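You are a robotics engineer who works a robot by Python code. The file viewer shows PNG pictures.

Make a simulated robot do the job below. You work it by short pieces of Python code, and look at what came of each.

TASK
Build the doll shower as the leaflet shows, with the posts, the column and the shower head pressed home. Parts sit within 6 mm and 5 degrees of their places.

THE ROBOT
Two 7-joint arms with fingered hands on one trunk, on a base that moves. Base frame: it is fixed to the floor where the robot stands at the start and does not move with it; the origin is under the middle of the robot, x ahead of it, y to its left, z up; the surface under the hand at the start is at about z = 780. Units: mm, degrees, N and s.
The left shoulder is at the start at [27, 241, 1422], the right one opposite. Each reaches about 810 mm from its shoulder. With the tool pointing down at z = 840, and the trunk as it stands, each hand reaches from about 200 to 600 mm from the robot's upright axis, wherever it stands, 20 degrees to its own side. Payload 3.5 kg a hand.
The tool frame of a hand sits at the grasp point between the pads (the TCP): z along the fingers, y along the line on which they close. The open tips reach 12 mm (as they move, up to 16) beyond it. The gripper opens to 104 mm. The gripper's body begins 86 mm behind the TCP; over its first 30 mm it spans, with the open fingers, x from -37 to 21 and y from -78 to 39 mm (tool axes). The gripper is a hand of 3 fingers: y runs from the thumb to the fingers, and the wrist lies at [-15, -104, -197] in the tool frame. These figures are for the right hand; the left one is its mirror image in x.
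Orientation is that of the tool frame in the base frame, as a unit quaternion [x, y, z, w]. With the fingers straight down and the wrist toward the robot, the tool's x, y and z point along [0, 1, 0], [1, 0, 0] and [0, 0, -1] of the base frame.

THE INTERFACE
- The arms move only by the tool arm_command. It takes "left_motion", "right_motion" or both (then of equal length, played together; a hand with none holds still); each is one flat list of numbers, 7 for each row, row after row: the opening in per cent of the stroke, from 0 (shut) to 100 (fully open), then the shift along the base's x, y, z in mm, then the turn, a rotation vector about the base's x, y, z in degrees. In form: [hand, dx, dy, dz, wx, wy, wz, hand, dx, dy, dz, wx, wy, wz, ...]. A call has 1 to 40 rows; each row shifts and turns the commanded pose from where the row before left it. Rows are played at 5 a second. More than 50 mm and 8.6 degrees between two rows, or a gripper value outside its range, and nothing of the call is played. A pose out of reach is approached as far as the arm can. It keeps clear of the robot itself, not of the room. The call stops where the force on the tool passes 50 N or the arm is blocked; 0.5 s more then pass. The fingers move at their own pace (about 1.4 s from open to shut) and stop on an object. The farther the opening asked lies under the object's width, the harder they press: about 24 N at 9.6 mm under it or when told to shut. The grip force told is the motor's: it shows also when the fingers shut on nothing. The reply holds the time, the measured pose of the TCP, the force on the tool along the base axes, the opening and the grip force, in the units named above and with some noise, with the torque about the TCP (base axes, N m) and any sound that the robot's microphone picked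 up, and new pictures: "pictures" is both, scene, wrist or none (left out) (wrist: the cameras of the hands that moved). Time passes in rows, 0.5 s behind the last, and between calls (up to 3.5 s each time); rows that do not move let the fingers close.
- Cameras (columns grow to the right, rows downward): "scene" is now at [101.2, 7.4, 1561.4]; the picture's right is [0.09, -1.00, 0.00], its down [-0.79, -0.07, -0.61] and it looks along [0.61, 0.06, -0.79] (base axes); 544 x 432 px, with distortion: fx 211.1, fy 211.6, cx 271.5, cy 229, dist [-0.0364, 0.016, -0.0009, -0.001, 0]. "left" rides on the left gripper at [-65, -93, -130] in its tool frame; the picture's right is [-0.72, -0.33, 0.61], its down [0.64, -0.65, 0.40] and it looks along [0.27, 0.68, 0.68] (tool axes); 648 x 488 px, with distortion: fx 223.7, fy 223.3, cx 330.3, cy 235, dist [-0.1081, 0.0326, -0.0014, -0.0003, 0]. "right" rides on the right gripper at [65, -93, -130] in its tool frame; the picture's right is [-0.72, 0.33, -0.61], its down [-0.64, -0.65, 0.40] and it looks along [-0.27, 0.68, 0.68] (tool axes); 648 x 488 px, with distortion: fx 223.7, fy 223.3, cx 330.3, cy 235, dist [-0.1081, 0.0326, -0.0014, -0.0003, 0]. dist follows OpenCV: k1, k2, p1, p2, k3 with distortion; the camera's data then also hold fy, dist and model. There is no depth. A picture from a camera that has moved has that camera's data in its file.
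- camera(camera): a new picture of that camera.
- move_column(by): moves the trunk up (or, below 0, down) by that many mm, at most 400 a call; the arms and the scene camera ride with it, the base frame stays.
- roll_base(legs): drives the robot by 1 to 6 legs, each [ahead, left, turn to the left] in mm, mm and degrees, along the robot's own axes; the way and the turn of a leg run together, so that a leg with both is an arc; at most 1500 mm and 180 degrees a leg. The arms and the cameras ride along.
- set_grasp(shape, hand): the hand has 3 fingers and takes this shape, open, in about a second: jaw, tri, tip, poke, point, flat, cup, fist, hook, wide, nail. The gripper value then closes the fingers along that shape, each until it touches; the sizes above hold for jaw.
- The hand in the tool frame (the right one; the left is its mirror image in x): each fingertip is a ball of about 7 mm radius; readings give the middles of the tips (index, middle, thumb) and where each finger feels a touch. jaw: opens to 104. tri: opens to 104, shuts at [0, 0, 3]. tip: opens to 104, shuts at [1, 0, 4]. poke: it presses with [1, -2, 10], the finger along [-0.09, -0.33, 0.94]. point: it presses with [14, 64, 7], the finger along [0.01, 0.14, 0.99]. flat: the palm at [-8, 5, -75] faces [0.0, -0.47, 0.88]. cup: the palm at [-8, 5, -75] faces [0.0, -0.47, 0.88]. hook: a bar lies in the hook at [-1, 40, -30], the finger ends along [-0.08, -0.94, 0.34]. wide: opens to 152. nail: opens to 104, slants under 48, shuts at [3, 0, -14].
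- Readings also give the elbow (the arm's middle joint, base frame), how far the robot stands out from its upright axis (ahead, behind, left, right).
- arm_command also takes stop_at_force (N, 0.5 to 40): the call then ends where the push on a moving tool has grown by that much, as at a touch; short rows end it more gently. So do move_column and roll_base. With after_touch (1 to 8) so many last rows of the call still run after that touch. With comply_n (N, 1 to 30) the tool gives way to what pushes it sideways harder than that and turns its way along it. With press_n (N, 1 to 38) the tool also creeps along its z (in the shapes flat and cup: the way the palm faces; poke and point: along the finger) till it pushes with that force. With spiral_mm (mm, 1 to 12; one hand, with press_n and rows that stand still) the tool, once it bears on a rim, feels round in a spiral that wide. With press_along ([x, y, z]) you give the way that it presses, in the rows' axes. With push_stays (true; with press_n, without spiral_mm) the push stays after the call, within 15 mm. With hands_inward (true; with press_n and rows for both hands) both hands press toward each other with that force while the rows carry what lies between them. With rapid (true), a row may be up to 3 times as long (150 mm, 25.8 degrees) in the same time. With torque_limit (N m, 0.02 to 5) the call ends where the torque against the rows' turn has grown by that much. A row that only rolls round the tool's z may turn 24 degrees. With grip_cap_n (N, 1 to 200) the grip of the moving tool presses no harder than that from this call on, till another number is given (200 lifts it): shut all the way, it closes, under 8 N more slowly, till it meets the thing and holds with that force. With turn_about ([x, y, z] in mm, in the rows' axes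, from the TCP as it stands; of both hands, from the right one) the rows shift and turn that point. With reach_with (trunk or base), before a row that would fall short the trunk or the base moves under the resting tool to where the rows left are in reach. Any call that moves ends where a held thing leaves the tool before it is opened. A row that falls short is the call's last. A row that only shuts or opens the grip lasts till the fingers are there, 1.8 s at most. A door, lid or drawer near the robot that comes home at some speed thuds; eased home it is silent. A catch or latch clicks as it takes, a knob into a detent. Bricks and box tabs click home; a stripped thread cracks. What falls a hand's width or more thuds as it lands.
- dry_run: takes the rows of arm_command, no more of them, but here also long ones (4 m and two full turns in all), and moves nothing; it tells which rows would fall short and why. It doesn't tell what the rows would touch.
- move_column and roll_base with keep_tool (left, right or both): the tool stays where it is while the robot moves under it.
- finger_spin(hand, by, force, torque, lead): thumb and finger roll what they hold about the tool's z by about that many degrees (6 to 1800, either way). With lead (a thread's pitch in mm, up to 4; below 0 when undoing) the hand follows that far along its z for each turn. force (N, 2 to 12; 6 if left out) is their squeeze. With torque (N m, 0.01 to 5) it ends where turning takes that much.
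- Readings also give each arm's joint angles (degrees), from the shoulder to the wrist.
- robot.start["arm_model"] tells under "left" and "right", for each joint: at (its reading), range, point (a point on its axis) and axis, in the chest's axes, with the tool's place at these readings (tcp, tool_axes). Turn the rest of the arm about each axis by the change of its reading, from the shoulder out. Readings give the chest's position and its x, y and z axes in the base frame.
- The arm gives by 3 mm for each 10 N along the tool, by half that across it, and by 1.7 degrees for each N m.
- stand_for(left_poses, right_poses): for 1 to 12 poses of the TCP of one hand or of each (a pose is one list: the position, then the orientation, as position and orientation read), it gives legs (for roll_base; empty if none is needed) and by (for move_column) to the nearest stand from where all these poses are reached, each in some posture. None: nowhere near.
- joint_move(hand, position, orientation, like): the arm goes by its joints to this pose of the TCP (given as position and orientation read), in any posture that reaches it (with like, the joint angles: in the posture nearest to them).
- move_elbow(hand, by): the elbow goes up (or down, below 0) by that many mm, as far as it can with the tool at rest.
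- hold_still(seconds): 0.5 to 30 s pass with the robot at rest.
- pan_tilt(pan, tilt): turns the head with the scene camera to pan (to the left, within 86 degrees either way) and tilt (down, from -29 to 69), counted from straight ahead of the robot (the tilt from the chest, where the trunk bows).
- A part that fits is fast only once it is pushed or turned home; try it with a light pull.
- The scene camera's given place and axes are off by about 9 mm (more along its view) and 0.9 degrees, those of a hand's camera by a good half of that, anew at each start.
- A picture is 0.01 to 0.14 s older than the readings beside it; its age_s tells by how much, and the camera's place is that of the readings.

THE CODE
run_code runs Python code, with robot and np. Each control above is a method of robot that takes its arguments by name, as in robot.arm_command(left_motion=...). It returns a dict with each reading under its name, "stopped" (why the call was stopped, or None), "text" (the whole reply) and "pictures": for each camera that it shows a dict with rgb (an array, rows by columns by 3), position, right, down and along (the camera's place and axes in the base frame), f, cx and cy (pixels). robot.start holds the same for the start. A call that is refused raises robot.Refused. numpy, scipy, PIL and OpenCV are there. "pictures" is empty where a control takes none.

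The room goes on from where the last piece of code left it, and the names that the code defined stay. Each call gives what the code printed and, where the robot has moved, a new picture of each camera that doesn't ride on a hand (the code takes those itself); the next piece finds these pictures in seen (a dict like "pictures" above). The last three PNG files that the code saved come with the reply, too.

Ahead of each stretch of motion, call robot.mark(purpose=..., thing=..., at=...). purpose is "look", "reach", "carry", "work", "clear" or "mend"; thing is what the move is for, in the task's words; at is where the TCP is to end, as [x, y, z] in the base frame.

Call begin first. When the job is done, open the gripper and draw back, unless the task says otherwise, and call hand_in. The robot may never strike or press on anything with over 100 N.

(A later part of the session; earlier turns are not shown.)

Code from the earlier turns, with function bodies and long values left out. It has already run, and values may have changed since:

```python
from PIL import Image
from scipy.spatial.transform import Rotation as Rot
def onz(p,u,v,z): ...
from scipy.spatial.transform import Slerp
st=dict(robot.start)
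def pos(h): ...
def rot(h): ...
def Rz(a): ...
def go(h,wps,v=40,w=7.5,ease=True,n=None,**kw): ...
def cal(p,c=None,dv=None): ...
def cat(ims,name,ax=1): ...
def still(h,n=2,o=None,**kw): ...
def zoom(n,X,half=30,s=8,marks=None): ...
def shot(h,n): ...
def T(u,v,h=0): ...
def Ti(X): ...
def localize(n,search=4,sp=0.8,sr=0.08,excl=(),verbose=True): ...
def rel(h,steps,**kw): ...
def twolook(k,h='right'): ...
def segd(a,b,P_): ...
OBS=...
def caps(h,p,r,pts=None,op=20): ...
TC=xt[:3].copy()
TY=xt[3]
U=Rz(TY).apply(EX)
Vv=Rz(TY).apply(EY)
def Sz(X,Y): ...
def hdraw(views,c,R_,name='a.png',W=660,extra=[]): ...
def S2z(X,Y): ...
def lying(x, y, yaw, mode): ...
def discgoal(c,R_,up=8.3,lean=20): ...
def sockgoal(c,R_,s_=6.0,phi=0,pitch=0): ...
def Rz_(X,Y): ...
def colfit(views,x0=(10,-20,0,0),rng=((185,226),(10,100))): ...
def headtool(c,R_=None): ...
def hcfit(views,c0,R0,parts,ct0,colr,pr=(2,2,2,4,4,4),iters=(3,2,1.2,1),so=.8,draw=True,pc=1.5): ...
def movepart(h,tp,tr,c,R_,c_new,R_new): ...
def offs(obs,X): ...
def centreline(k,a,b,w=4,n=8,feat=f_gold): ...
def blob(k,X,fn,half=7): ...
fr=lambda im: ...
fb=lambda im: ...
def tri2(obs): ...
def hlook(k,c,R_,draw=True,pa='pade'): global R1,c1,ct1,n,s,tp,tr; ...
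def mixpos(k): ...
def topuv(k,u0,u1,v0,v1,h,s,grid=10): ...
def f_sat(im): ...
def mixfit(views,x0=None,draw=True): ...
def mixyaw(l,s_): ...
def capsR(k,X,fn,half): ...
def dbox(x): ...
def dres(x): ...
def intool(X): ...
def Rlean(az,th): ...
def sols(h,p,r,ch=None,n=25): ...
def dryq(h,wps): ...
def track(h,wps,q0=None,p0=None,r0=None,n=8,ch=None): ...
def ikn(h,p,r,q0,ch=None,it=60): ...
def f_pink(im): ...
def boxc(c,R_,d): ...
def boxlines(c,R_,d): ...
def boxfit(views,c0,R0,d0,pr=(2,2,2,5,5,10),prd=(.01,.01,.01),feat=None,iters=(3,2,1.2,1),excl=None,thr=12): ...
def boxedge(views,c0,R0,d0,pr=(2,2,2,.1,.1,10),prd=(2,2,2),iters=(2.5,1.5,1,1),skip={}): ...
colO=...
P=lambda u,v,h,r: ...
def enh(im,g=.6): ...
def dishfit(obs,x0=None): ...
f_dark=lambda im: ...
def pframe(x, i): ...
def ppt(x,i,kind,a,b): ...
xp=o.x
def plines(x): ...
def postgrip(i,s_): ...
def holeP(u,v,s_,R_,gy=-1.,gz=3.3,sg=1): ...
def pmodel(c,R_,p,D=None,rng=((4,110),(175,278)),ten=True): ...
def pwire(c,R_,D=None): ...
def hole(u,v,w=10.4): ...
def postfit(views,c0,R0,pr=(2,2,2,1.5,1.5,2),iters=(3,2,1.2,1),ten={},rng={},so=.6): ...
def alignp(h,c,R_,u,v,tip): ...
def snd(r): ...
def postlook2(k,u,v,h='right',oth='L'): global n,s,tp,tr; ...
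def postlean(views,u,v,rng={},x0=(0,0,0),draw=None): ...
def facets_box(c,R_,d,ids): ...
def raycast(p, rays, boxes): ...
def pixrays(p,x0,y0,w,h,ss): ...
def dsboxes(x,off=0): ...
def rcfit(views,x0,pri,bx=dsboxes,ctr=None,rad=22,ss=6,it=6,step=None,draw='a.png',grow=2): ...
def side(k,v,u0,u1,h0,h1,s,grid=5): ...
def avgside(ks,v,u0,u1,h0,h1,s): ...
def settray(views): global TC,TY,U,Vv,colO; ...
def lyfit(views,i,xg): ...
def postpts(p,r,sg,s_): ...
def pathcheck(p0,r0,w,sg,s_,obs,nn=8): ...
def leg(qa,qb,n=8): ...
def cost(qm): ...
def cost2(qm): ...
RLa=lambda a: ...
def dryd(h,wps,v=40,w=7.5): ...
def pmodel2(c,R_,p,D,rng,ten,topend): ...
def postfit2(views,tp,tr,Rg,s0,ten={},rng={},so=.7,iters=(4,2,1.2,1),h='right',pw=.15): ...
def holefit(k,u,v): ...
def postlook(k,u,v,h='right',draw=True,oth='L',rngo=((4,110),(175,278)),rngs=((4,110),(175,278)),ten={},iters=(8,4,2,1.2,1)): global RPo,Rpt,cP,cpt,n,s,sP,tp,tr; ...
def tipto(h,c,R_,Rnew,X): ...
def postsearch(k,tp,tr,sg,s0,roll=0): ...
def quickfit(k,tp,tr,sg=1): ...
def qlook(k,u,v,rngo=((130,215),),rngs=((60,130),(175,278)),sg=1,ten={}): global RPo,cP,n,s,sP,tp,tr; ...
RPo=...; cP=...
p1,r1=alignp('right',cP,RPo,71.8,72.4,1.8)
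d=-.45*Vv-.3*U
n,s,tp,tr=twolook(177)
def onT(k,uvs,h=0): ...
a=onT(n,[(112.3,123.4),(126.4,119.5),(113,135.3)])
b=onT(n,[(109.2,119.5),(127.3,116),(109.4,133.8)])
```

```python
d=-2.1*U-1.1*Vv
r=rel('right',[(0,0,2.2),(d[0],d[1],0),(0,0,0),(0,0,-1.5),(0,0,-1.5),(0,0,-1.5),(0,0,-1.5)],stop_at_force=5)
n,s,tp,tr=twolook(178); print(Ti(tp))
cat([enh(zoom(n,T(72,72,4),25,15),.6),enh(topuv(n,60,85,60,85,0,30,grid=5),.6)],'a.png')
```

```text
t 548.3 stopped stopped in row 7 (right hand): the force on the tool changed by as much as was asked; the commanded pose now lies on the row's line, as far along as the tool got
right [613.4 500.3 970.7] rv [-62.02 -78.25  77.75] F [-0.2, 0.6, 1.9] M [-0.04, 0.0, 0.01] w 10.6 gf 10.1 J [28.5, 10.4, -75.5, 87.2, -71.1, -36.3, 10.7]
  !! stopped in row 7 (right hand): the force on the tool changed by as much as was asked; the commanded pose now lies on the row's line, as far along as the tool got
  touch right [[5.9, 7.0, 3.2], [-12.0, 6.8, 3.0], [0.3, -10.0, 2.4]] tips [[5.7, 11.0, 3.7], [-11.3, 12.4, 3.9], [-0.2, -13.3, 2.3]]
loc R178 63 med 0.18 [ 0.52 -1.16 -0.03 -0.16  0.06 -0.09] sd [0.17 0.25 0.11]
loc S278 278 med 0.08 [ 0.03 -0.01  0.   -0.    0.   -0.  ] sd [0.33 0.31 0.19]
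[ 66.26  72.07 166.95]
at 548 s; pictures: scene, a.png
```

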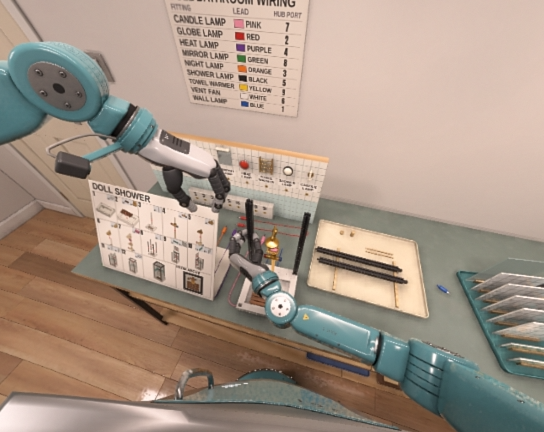

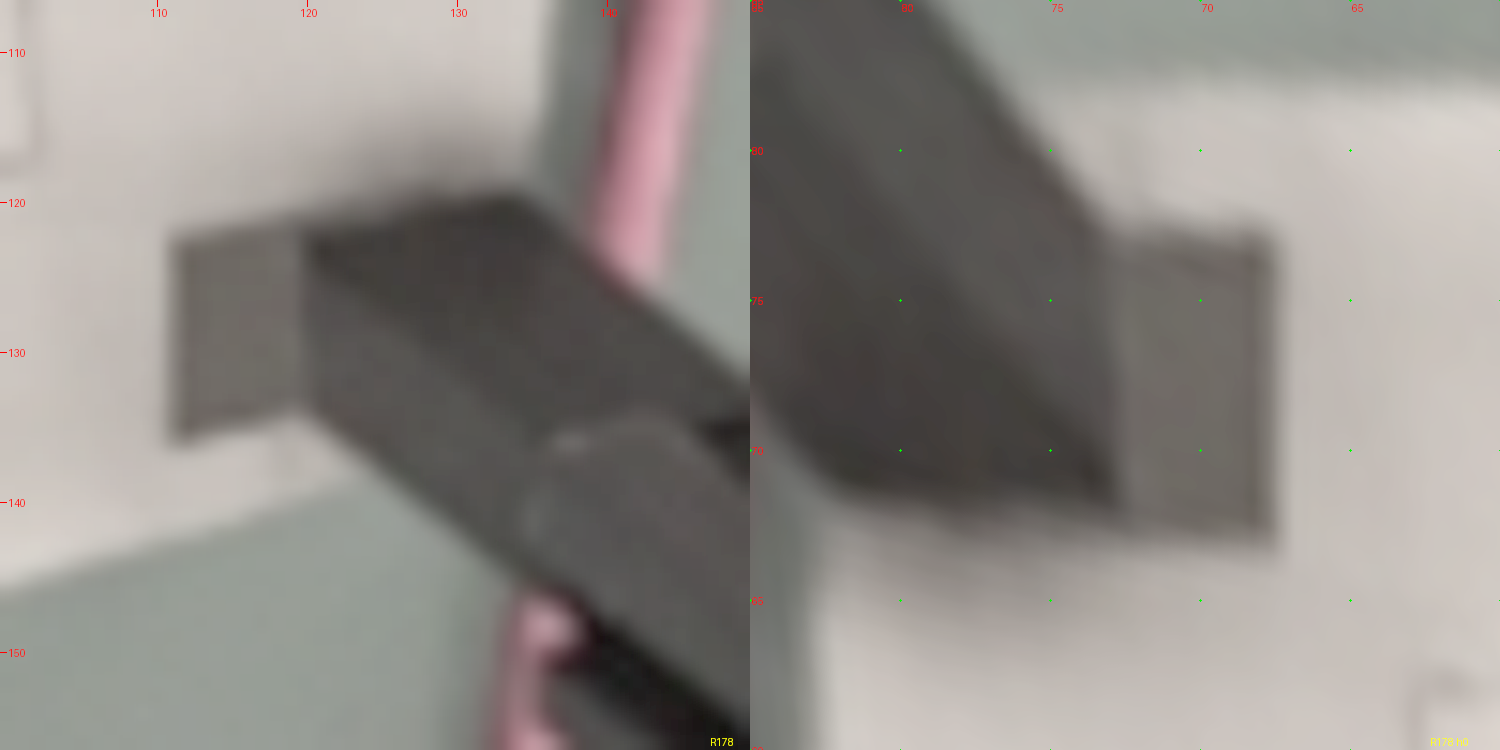

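```python
d=-4.6*Vv-.2*U
r=rel('right',[(0,0,2.8),(d[0]/2,d[1]/2,0),(d[0]/2,d[1]/2,0),(0,0,0)])
n,s,tp,tr=twolook(179); print(Ti(tp)); hh=Ti(tp)[2]-167.5
def both_top(k,u,v,hh):
    a=enh(topuv(k,u-12,u+13,v-12,v+13,0,28,grid=5),.6); b=enh(topuv(k,u-12,u+13,v-12,v+13,hh,28,grid=5),.6); cat([a,b],'a.png')
both_top(n,72,72,hh); print(hh)
```

```text
t 549.4 stopped None
right [612.7 495.9 973. ] rv [-62.03 -78.27  77.87] F [-0.3, -0.1, -1.6] M [0.0, -0.04, 0.0] w 10.6 gf 10.2 J [28.3, 11.4, -75.3, 88.8, -70.2, -36.4, 9.7]
  touch right [[5.7, 7.0, 3.8], [-11.5, 7.4, 3.1], [-0.2, -9.0, 1.7]] tips [[5.7, 11.0, 3.7], [-11.3, 12.4, 3.9], [-0.2, -13.3, 2.3]]
loc R179 61 med 0.2 [-0.07 -1.58 -0.33 -0.09  0.02 -0.05] sd [0.16 0.24 0.12]
loc S279 279 med 0.08 [-0.   -0.   -0.04 -0.    0.   -0.  ] sd [0.33 0.31 0.19]
[ 65.46  67.03 169.08]
1.5778571713064764
at 549 s; pictures: scene, a.png
```

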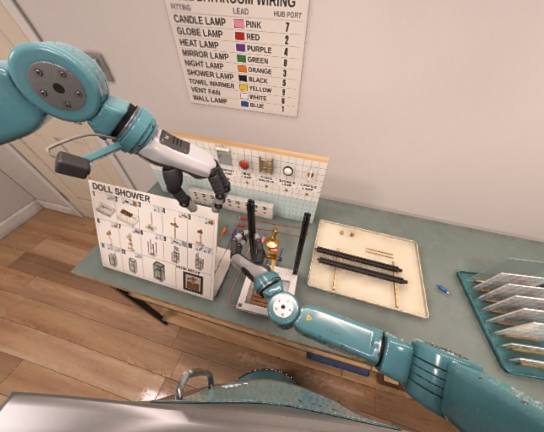

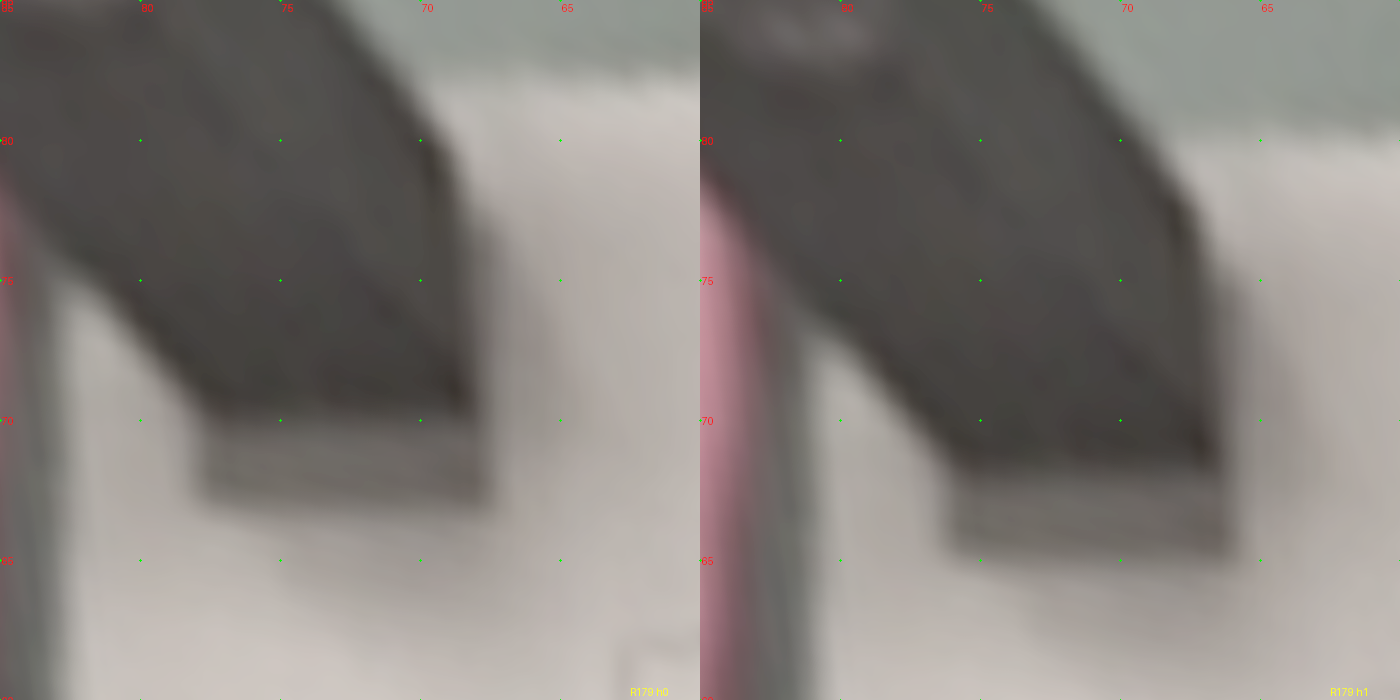

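```python
d=1.3*Vv-.7*U
r=rel('right',[(d[0],d[1],0),(0,0,0),(0,0,-1.3),(0,0,-1.5),(0,0,-1.5),(0,0,-1.5)],stop_at_force=5)
n,s,tp,tr=twolook(180); print(Ti(tp))
cat([enh(zoom(n,T(72,72,4),25,15),.6),enh(topuv(n,60,85,60,85,0,30,grid=5),.6)],'a.png')
```

```text
t 551.0 stopped None
right [612.9 497.2 967.5] rv [-62.14 -78.37  77.67] F [0.2, -0.3, 0.9] M [0.01, 0.0, 0.01] w 10.6 gf 9.6 J [28.1, 10.9, -75.4, 87.3, -72.0, -36.2, 11.5]
  touch right [[6.1, 7.0, 2.7], [-11.2, 6.2, 2.7], [-0.1, -8.9, 2.1]] tips [[5.7, 11.0, 3.7], [-11.3, 12.4, 3.9], [-0.2, -13.3, 2.3]]
loc R180 65 med 0.17 [ 0.03 -1.42 -0.14 -0.11  0.06 -0.04] sd [0.16 0.24 0.12]
loc S280 281 med 0.08 [ 0.09 -0.01  0.01 -0.    0.   -0.  ] sd [0.33 0.31 0.19]
[ 65.36  68.73 164.13]
at 551 s; pictures: scene, a.png
```

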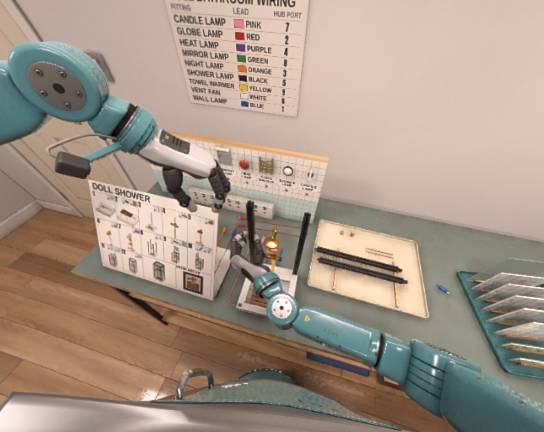

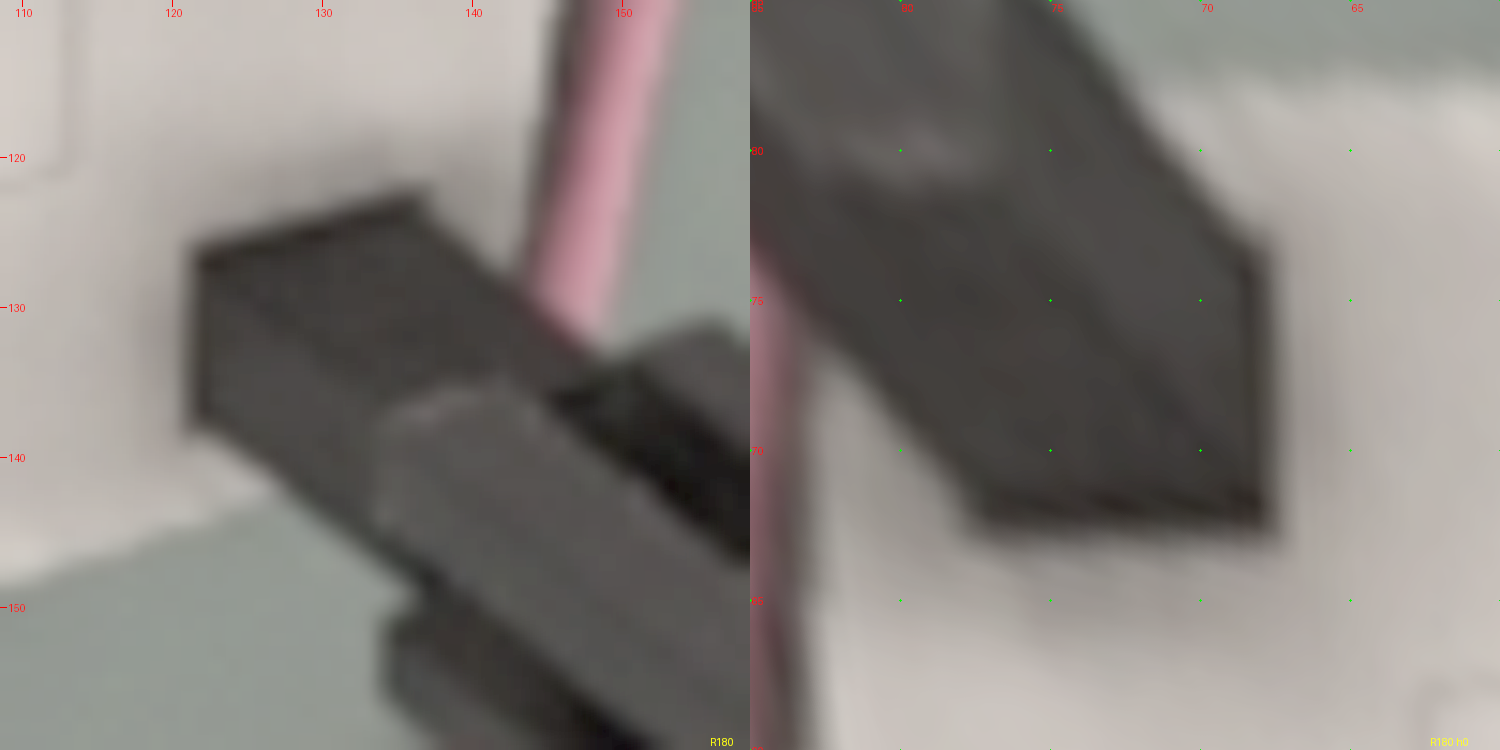

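```python
d=3*U+3.8*Vv
r=rel('right',[(d[0]/2,d[1]/2,-1),(d[0]/2,d[1]/2,-1)])
r=rel('right',[(0,0,0)]*2+[(0,0,-2)]*5,stop_at_force=16,grip_cap_n=200); print(snd(r))
n,s,tp,tr=twolook(181); print(Ti(tp)); shot('left','L181'); localize('L181')
ln=postlean([n,'L181',s],72,72,rng={'L181':((130,215),),s:((60,130),(175,278))})
cat([enh(zoom(n,T(72,72,4),25,15),.6),enh(zoom(n,T(36,25,135),60,6),.7)],'a.png')
```

```text
t 551.8 stopped None
right [615.4 501.  965.4] rv [-62.14 -78.37  77.67] F [-0.3, 0.2, 2.9] M [0.02, 0.02, 0.03] w 10.7 gf 10.0 J [28.4, 10.0, -75.4, 85.9, -72.6, -35.9, 12.3]
  touch right [[5.7, 6.7, 3.7], [-11.0, 7.3, 3.0], [-0.1, -9.3, 1.7]] tips [[5.7, 11.0, 3.7], [-11.3, 12.4, 3.9], [-0.2, -13.3, 2.3]]
t 553.7 stopped None
right [615.9 501.6 959.5] rv [-61.98 -78.43  77.83] F [1.1, 0.8, 10.9] M [0.07, -0.05, 0.0] w 8.3 gf 24.2 J [28.3, 9.7, -75.5, 84.3, -74.5, -35.6, 14.4]
  touch right [[7.3, 6.5, 2.8], [-11.2, 7.5, 3.8], [-0.7, -8.4, 1.7]] tips [[7.2, 10.5, 4.1], [-10.7, 11.0, 3.1], [-1.0, -12.0, 2.0]]
[]
loc R181 64 med 0.19 [-0.52 -1.08  1.3  -0.22  0.09 -0.05] sd [0.17 0.25 0.12]
loc S281 277 med 0.08 [ 0.07 -0.02 -0.03 -0.   -0.   -0.  ] sd [0.33 0.31 0.19]
[ 68.79  72.9  156.77]
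loc L181 115 med 0.13 [ 0.21  0.22  0.25 -0.06 -0.04  0.04] sd [0.23 0.25 0.19]
post (72, 72) lean u,v, yaw deg [ 0.11 -0.2  -1.02] top offset mm [ 0.5 -1. ] cam offs 0.7
at 554 s; pictures: scene, a.png
```

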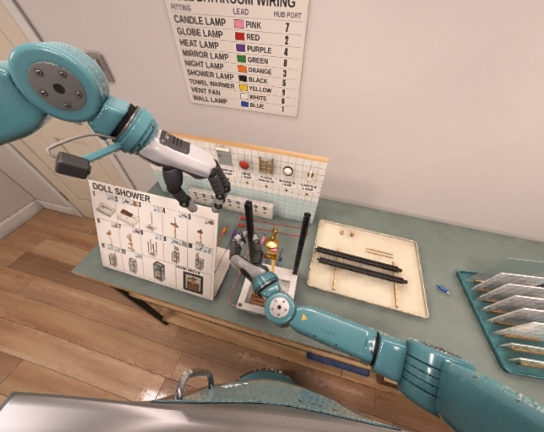

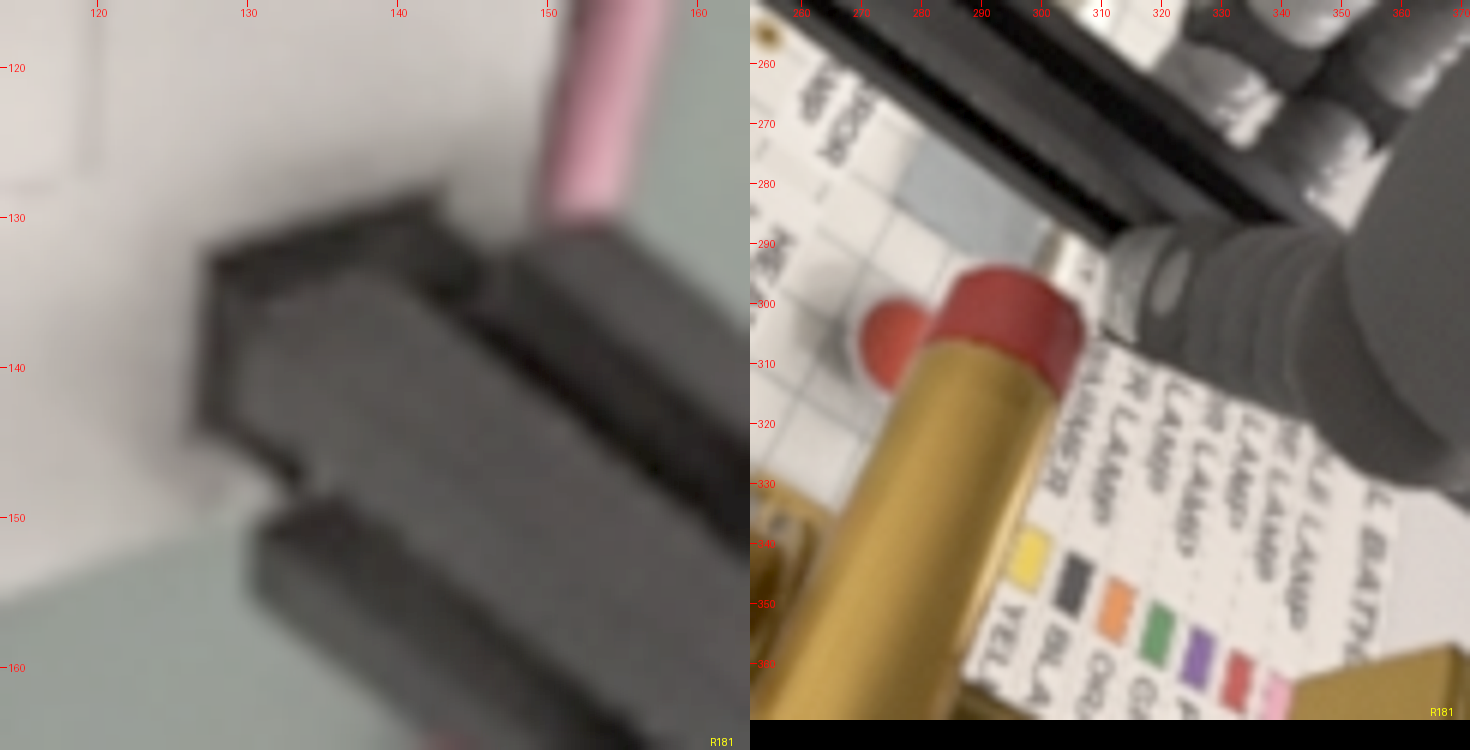

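```python
r=rel('right',[(0,0,-2)]*6,stop_at_force=16); print(snd(r))
n,s,tp,tr=twolook(182); print(Ti(tp)); shot('left','L182'); localize('L182')
ln=postlean([n,'L182',s],72,72,rng={'L182':((130,215),),s:((60,130),(175,278))})
cat([enh(zoom(n,T(72,72,4),25,15),.6),enh(zoom(n,T(72,72,4),25,15,marks=pwire(T(71.9,72.6,0),Rz(TY))[:12]),.6)],'a.png')
```

```text
t 555.3 stopped None
right [614.4 502.3 953.4] rv [-62.15 -78.79  77.39] F [0.1, -0.3, 17.9] M [0.1, -0.03, 0.0] w 8.7 gf 23.9 J [28.2, 9.0, -75.9, 81.9, -78.0, -35.8, 18.1]
  !! heard: snap
  touch right [[5.1, 6.9, 2.4], [-11.4, 7.4, 3.2], [-3.7, -8.7, 2.4]] tips [[5.3, 10.4, 4.2], [-11.1, 12.6, 4.1], [-4.6, -11.9, 1.1]]
['heard: snap']
loc R182 69 med 0.17 [ 0.33 -1.35  0.88 -0.18 -0.06 -0.05] sd [0.16 0.23 0.13]
loc S282 275 med 0.08 [ 0.06 -0.   -0.06 -0.    0.    0.  ] sd [0.33 0.31 0.19]
[ 68.45  73.45 149.23]
loc L182 113 med 0.14 [ 0.26  0.2   0.24 -0.06 -0.04  0.04] sd [0.24 0.25 0.2 ]
post (72, 72) lean u,v, yaw deg [-0.13  0.05 -0.99] top offset mm [-0.6  0.3] cam offs 0.7
at 555 s; pictures: scene, a.png
```

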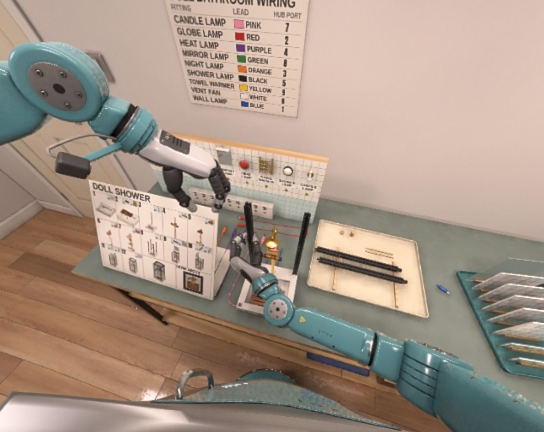

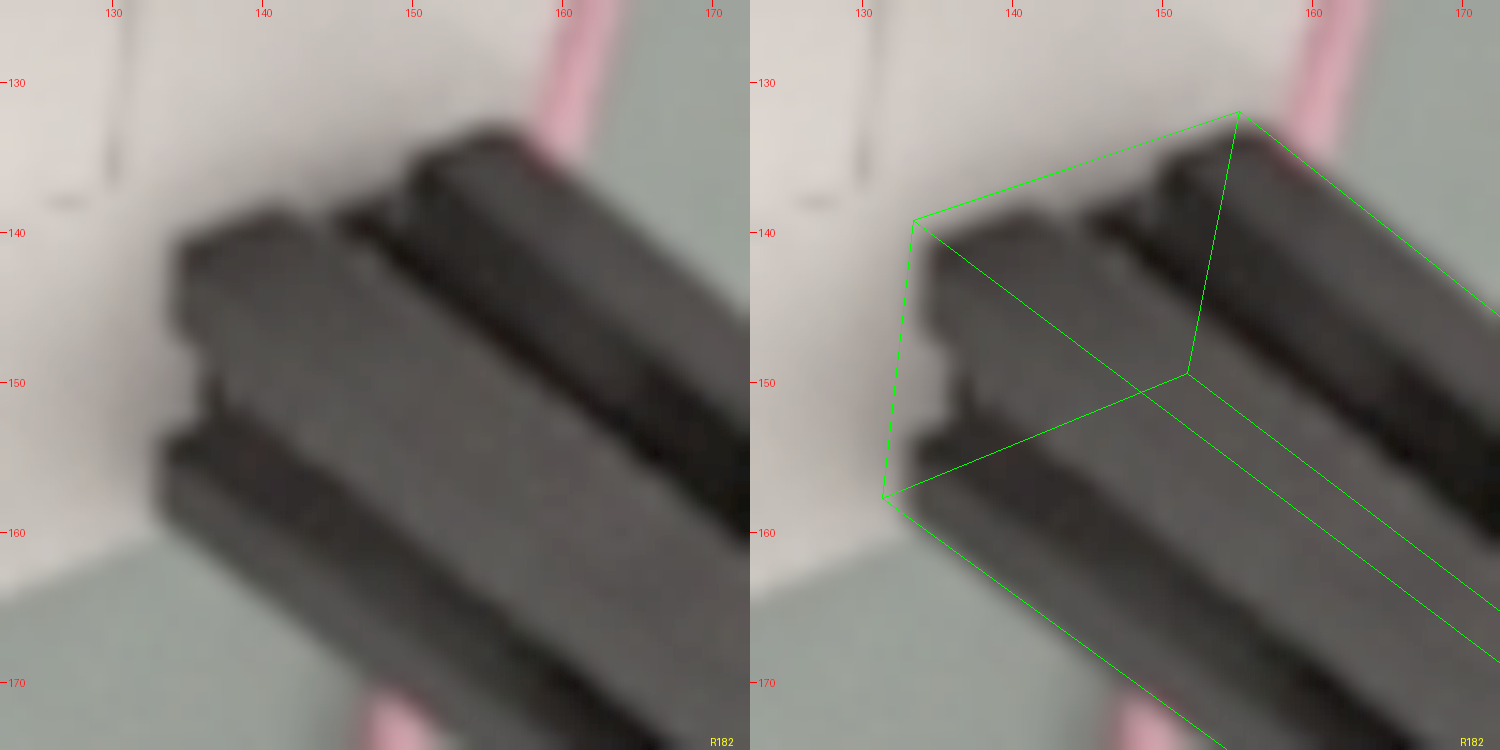

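```python
r=rel('right',[(0,0,-1.5),(0,0,-1.5)],stop_at_force=10); F=st['right_wrist_force'][2]; print(snd(r))
n,s,tp,tr=twolook(183); im1=enh(zoom(n,T(72,72,4),25,15,marks=pwire(T(71.9,72.6,0),Rz(TY))[:12]),.6)
up=(F-1)*.57
r=rel('right',[(0,0,up/4)]*4+[(0,0,0)]*3); print(snd(r),[l for l in r['text'].split('\n') if 'mean' in l])
n,s,tp,tr=twolook(184); print(Ti(tp)); shot('left','L184'); localize('L184')
ln=postlean([n,'L184',s],72,72,rng={'L184':((130,215),),s:((60,130),(175,278))})
cat([im1,enh(zoom(n,T(72,72,4),25,15,marks=pwire(T(71.9,72.6,0),Rz(TY))[:12]),.6)],'a.png')
```

```text
t 556.0 stopped None
right [615.1 502.2 952. ] rv [-62.15 -78.99  77.19] F [0.0, 0.6, 21.9] M [0.17, -0.07, 0.03] w 8.7 gf 24.1 J [28.2, 8.8, -76.1, 81.1, -79.1, -35.9, 19.2]
  touch right [[4.0, 6.9, 2.5], [-11.1, 7.6, 2.5], [-4.4, -9.4, 0.2]] tips [[3.8, 10.1, 3.9], [-11.1, 12.6, 4.1], [-5.3, -11.6, 2.3]]
[]
loc R183 67 med 0.18 [-1.26 -2.71  0.04 -0.11  0.09  0.04] sd [0.17 0.24 0.14]
loc S283 277 med 0.07 [-0.04 -0.11 -0.02 -0.01  0.    0.  ] sd [0.33 0.31 0.19]
t 557.4 stopped None
right [615.9 501.6 953.6] rv [-61.93 -78.36  77.86] F [1.0, -0.2, 4.9] M [0.06, -0.01, -0.04] w 8.9 gf 24.1 J [28.0, 9.4, -75.5, 83.1, -75.7, -35.4, 15.7]
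  touch right [[5.0, 7.1, 3.4], [-10.4, 6.6, 3.0], [-3.1, -9.3, 1.9]] tips [[5.4, 9.4, 4.0], [-10.6, 10.4, 4.0], [-3.0, -11.6, 2.0]]
[] ['left_mean force: [0.0, 0.38, 0.2]', 'right_mean force: [-0.12, 0.42, 5.63]']
loc R184 68 med 0.16 [ 0.32 -2.83 -0.48 -0.11  0.1  -0.02] sd [0.16 0.23 0.13]
loc S284 279 med 0.08 [ 0.06 -0.05 -0.05 -0.01  0.01 -0.  ] sd [0.33 0.31 0.19]
[ 68.49  72.97 150.06]
loc L184 115 med 0.13 [ 0.17  0.3   0.16 -0.05 -0.04  0.04] sd [0.23 0.25 0.2 ]
post (72, 72) lean u,v, yaw deg [-0.11 -0.12 -1.09] top offset mm [-0.6 -0.6] cam offs 0.6
at 557 s; pictures: scene, a.png
```

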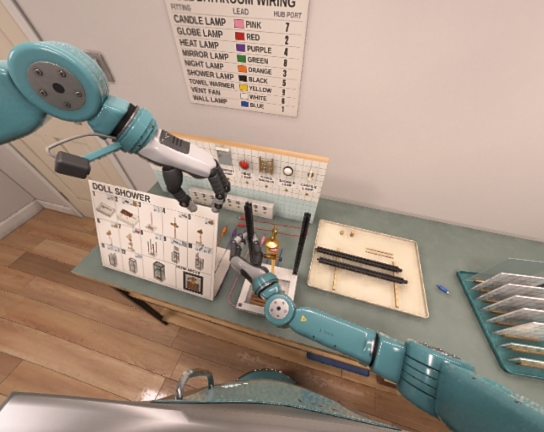

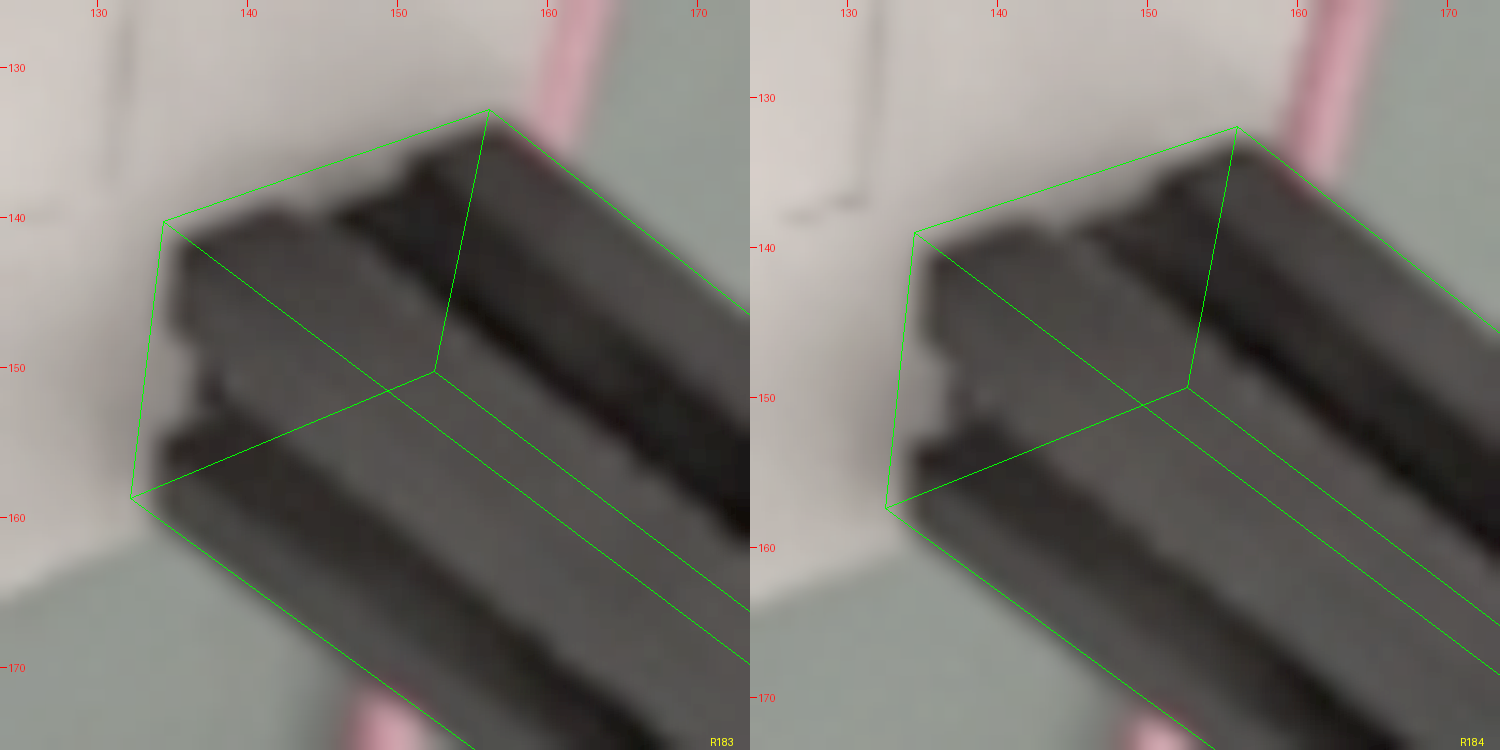

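```python
r=rel('right',[(0,0,2.2),(0,0,2.1)]+[(0,0,0)]*3); print(snd(r),[l for l in r['text'].split('\n') if 'mean' in l])
n,s,tp,tr=twolook(185); im1=enh(zoom(n,T(72,72,4),25,15,marks=pwire(T(71.9,72.6,0),Rz(TY))[:12]),.6)
F=st['right_wrist_force'][2]
robot.mark(purpose='clear',thing='post',at=[float(x) for x in T(0,72,165)])
r=still('right',2,o=26); print(snd(r))
n,s,tp,tr=twolook(186); print(Ti(tp)); shot('left','L186'); localize('L186')
ln=postlean([n,'L186',s],72,72,rng={'L186':((130,215),),s:((60,130),(175,278))})
cat([im1,enh(zoom(n,T(72,72,4),25,15,marks=pwire(T(71.9,72.6,0),Rz(TY))[:12]),.6)],'a.png')
cat([enh(topuv(s,-60,95,-40,125,Ti(tp)[2],5)),enh(topuv('L186',-60,95,-40,125,Ti(tp)[2],5))],'b.png')
```

```text
t 558.5 stopped None
right [615.5 501.2 955.2] rv [-62.02 -77.85  78.15] F [-0.1, 1.0, -3.6] M [0.04, -0.01, -0.02] w 8.9 gf 23.8 J [27.8, 9.7, -75.3, 84.1, -74.5, -35.4, 14.3]
  touch right [[4.6, 5.8, 3.1], [-10.5, 7.1, 3.0], [-2.4, -8.0, 2.2]] tips [[5.4, 9.4, 4.0], [-11.4, 11.2, 3.0], [-1.7, -12.0, 1.5]]
[] ['left_mean force: [-0.06, 0.27, 0.32]', 'right_mean force: [0.39, 1.0, -3.02]']
loc R185 65 med 0.15 [ 0.63 -1.66  0.09 -0.15  0.06  0.03] sd [0.17 0.24 0.13]
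loc S285 278 med 0.08 [ 0.07 -0.    0.04 -0.   -0.   -0.  ] sd [0.33 0.31 0.19]
t 560.1 stopped None
right [614.5 500.7 955.8] rv [-61.93 -77.96  78.26] F [0.1, -0.7, 0.7] M [-0.03, 0.0, -0.03] w 27.3 gf 0.0 J [27.9, 9.7, -75.3, 84.2, -74.4, -35.3, 14.1]
[]
loc R186 64 med 0.15 [-0.17 -1.42 -1.1  -0.11  0.02 -0.07] sd [0.17 0.25 0.13]
loc S286 277 med 0.08 [ 0.08 -0.08 -0.01 -0.   -0.   -0.  ] sd [0.33 0.31 0.19]
[ 67.84  71.92 152.37]
loc L186 116 med 0.13 [ 0.52 -0.63  0.76 -0.03 -0.04 -0.04] sd [0.23 0.25 0.19]
post (72, 72) lean u,v, yaw deg [-0.16 -0.39  0.09] top offset mm [-0.8 -1.9] cam offs 0.5
at 560 s; pictures: scene, a.png, b.png
```

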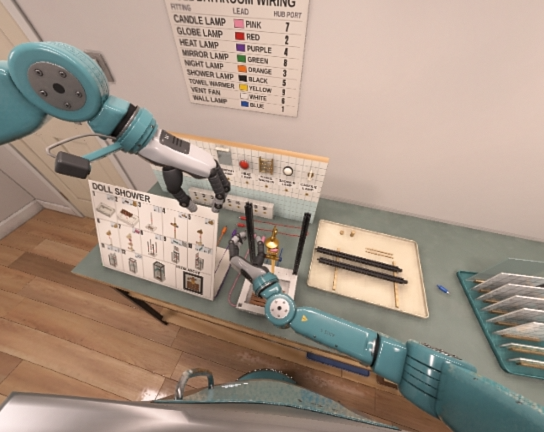

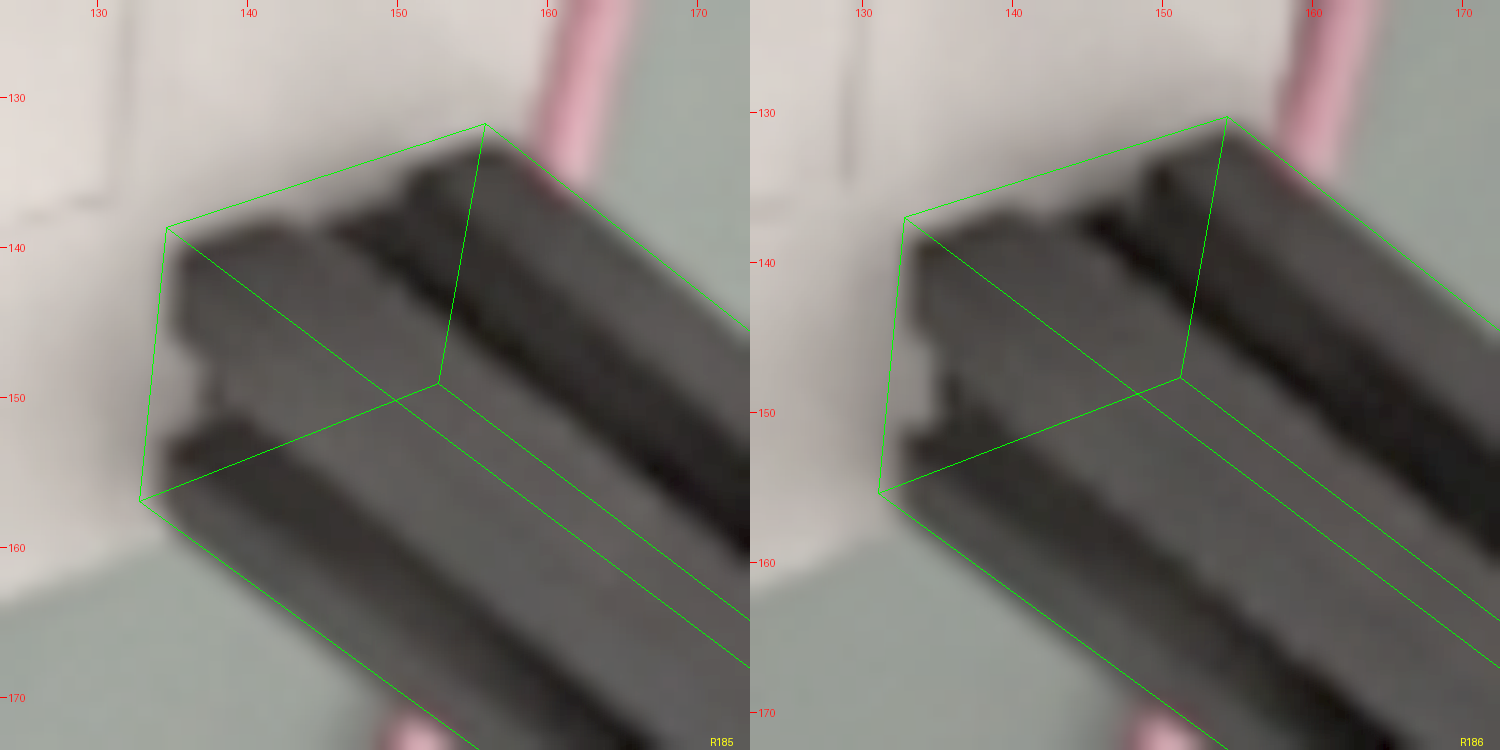

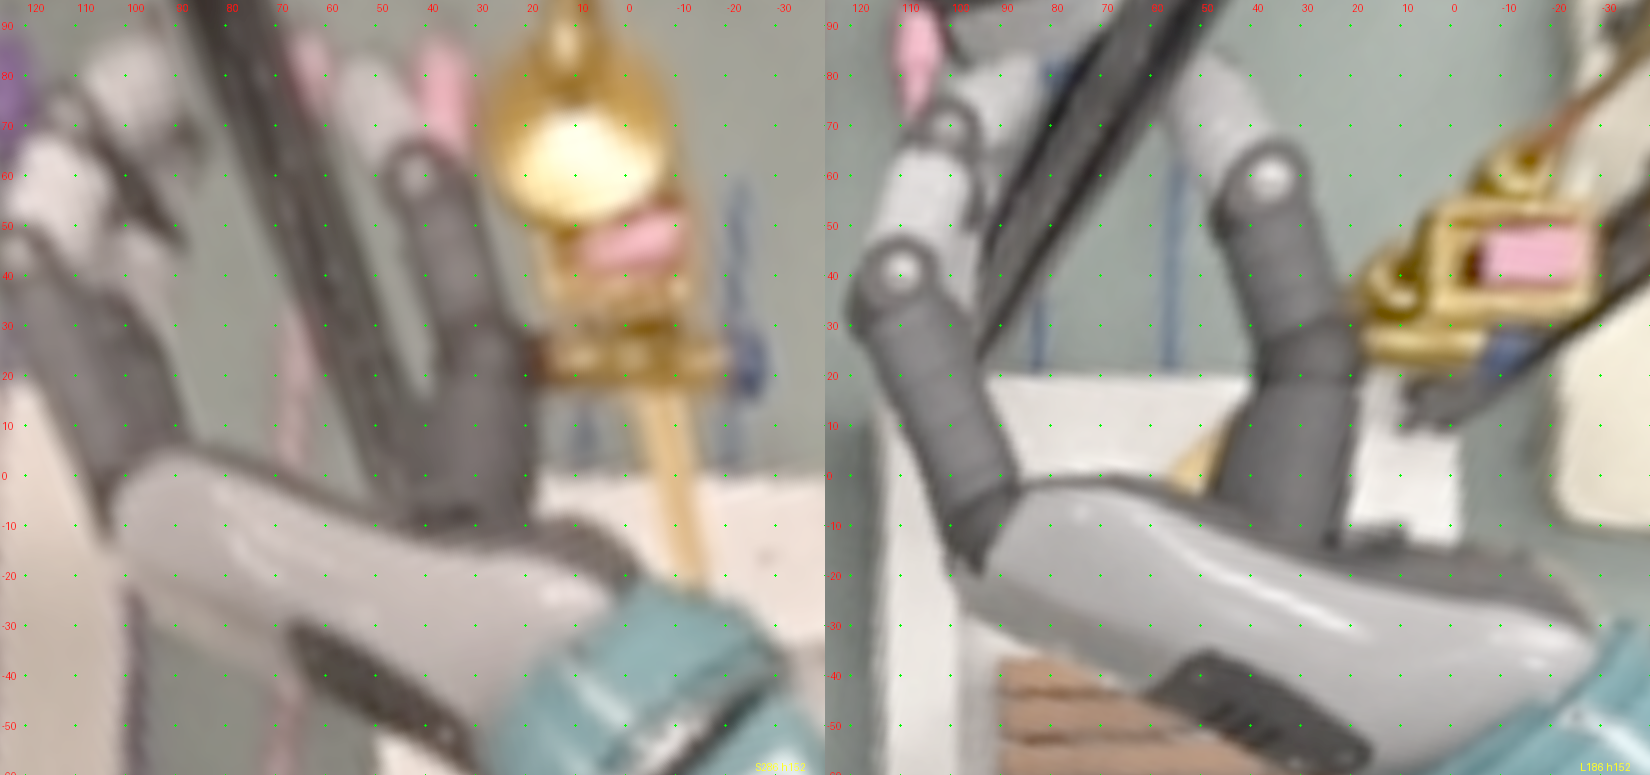

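```python
settray(['L186','S286','R186'])
OBS['postBL']=np.array([T(72+a,72+b,h) for h in range(0,291,10) for a in(-7,7) for b in(-7,7)])
for i in (2,3):
    x=lyfit([s,'L186'],i,xp[6+3*i:9+3*i]); xp[6+3*i:9+3*i]=x[:3]
pD,RD=postgrip(3,138); print(pD)
p0=pos('right'); r0=rot('right'); Rm2=Rlean(TY+12,80); sl=Slerp([0,1],Rot.concatenate([Rm2,RD]))
wp=[(p0-22*U,r0,26,10),(T(0,72,156),r0,26,20),(T(-36,20,165),Rlean(TY+20,84),26),(np.array([545,290,960.]),sl(.2),26),(np.array([660,190,900.]),sl(.7),26),(pD+[-5,0,45],RD,24),(pD+[1,0,15],RD,21,12)]
ob={k:OBS[k] for k in OBS if k not in('posts','column')}; ob['col']=colO
def handcheck(p0,r0,w,obs,op=26,nn=8,h='right',thr=35):
    for wp_ in w:
        sl_=Slerp([0,1],Rot.concatenate([r0,wp_[1]])); best={}; lo=(1e9,'')
        for t in np.linspace(0,1,nn+1)[1:]:
            p=p0+(wp_[0]-p0)*t; r=sl_(t); C_=caps(h,p,r,None,op); lo=min(lo,min((min(a[2],b_[2])-rr,k) for k,(a,b_,rr) in C_.items()))
            for on,O in obs.items(): best[on]=min(best.get(on,(1e9,'')),min((segd(a,b_,O).min()-rr,k) for k,(a,b_,rr) in C_.items()))
        print('  ',np.round(wp_[0]),'low %s %.0f'%lo[::-1],[f'{k}-{b[1]} {b[0]:.0f}' for k,b in best.items() if b[0]<thr]); p0,r0=wp_[0],wp_[1]
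handcheck(p0,r0,wp,ob); q=track('right',wp); print(dryd('right',wp,35,7.5))
```

```text
fit [552.8  423.21   5.89] sd [0.11 0.13 0.09] n 218 med 0.21
fit [724.15   8.36   2.18 798.74] sd [0.4  0.49 0.07 0.57] n 192 med 0.13
fit [764.71  24.68   1.93 798.78] sd [0.44 0.48 0.08 0.57] n 192 med 0.14
[760.07 162.61 803.21]
   [591. 499. 955.] low cam 857 ['postBL-thumb 3', 'col-thenar 10']
   [545. 495. 959.] low cam 858 ['postBL-thumb 13', 'col-thumb 21']
   [515. 439. 968.] low cam 864 ['col-thumb 27']
   [545. 290. 960.] low cam 885 []
   [660. 190. 900.] low thumb 882 []
   [755. 163. 848.] low thumb 835 []
   [761. 163. 818.] low thumb 805 []
    [591. 499. 955.] [ 24.  10. -74.  87. -76. -36.  11.] e 0 elb [ 385.   83. 1027.]
    [545. 495. 959.] [ 18.  10. -75.  93. -77. -39.   6.] e 0 elb [ 356.   75. 1017.]
    [515. 439. 968.] [ 16.  27. -73. 112. -61. -25.  -4.] e 0 elb [ 364.  -17. 1035.]
    [545. 290. 960.] [ -3.  41. -56. 127. -60. -37.  14.] e 0 elb [ 300.  -98. 1063.]
    [660. 190. 900.] [  4.  35. -35. 117. -17. -58.  33.] e 0 elb [ 335.  -69. 1051.]
    [755. 163. 848.] [ 24.  25. -27.  85.   9. -63.  39.] e 0 elb [ 416.   -7. 1056.]
    [761. 163. 818.] [ 26.  25. -32.  77.   9. -56.  41.] e 0 elb [ 423.   -3. 1059.]
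rows 28
every row is in reach
at 560 s; pictures: scene
```

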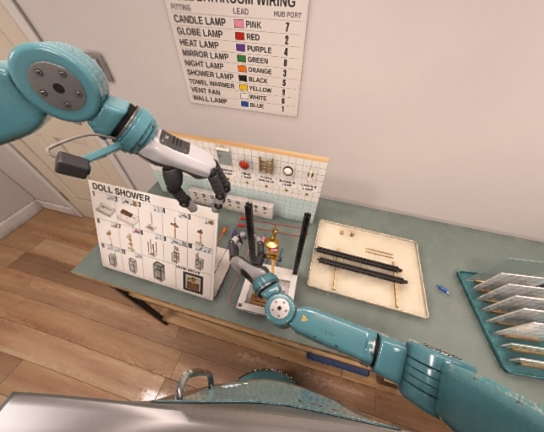

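```python
go('right',wp[:2],v=20)
robot.mark(purpose='reach',thing='post',at=[float(x) for x in pD])
go('right',wp[2:],v=35)
n,s,tp,tr=twolook(187); shot('left','L187'); localize('L187')
tips=[tp+tr.apply(x) for x in st['right_fingertips']]; print(np.round(tips,1))
x=lyfit([n,'L187',s],3,xp[15:18]); xp[15:18]=x[:3]; print(postgrip(3,138)[0],tp)
settray(['L187',s])
for u,v in ((72,72),(72,-72)): postlean(['L187',s],u,v,rng={'L187':((4,100),(100,215)),s:((4,140),(140,278))})
print(mixpos(187))
cat([enh(zoom(n,(260,280),200,2,marks=plines(xp)[12:16]+tips),.6),zoom('L187',T(40,0,150),50,8)],'a.png')
```

```text
t 561.8 stopped None
right [548.1 494.4 959.5] rv [-61.83 -77.86  78.46] F [0.2, -0.1, -0.1] M [-0.01, 0.01, 0.0] w 27.3 gf 0.0 J [21.6, 10.7, -78.9, 92.8, -74.2, -41.8, 6.6]
t 567.1 stopped None
right [759.9 161.9 818.6] rv [-0.41 -0.08  1.62] F [0.1, -0.4, 0.1] M [0.0, 0.01, -0.02] w 22.0 gf 0.0 J [28.5, 28.9, -38.5, 77.7, 10.8, -56.2, 47.4]
loc R187 11 med 0.53 [ 0.69  0.87  0.21  0.04 -0.02 -0.01] sd [0.38 0.37 0.21]
loc S287 286 med 0.08 [ 0.35  0.03  0.09  0.   -0.02 -0.01] sd [0.34 0.32 0.21]
loc L187 138 med 0.16 [ 0.61 -0.75  0.93 -0.06 -0.04 -0.03] sd [0.22 0.25 0.17]
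[[775.9 168.4 813.8]
 [776.1 151.5 814.3]
 [739.8 160.9 814.7]]
fit [762.74  27.01   1.97 801.26] sd [0.25 0.58 0.02 0.37] n 208 med 0.16
[758.   164.93 803.21] [758.37 161.91 817.9 ]
fit [552.95 423.04   5.81] sd [0.12 0.13 0.09] n 233 med 0.12
post (72, 72) lean u,v, yaw deg [ 0.31 -0.33 -1.16] top offset mm [ 1.5 -1.6] cam offs 0.7
post (72, -72) lean u,v, yaw deg [0.02 0.31 0.28] top offset mm [0.1 1.5] cam offs 0.4
(array([ 35.28,  -1.3 , 128.86]), np.float64(85.5))
at 567 s; pictures: scene, a.png
```

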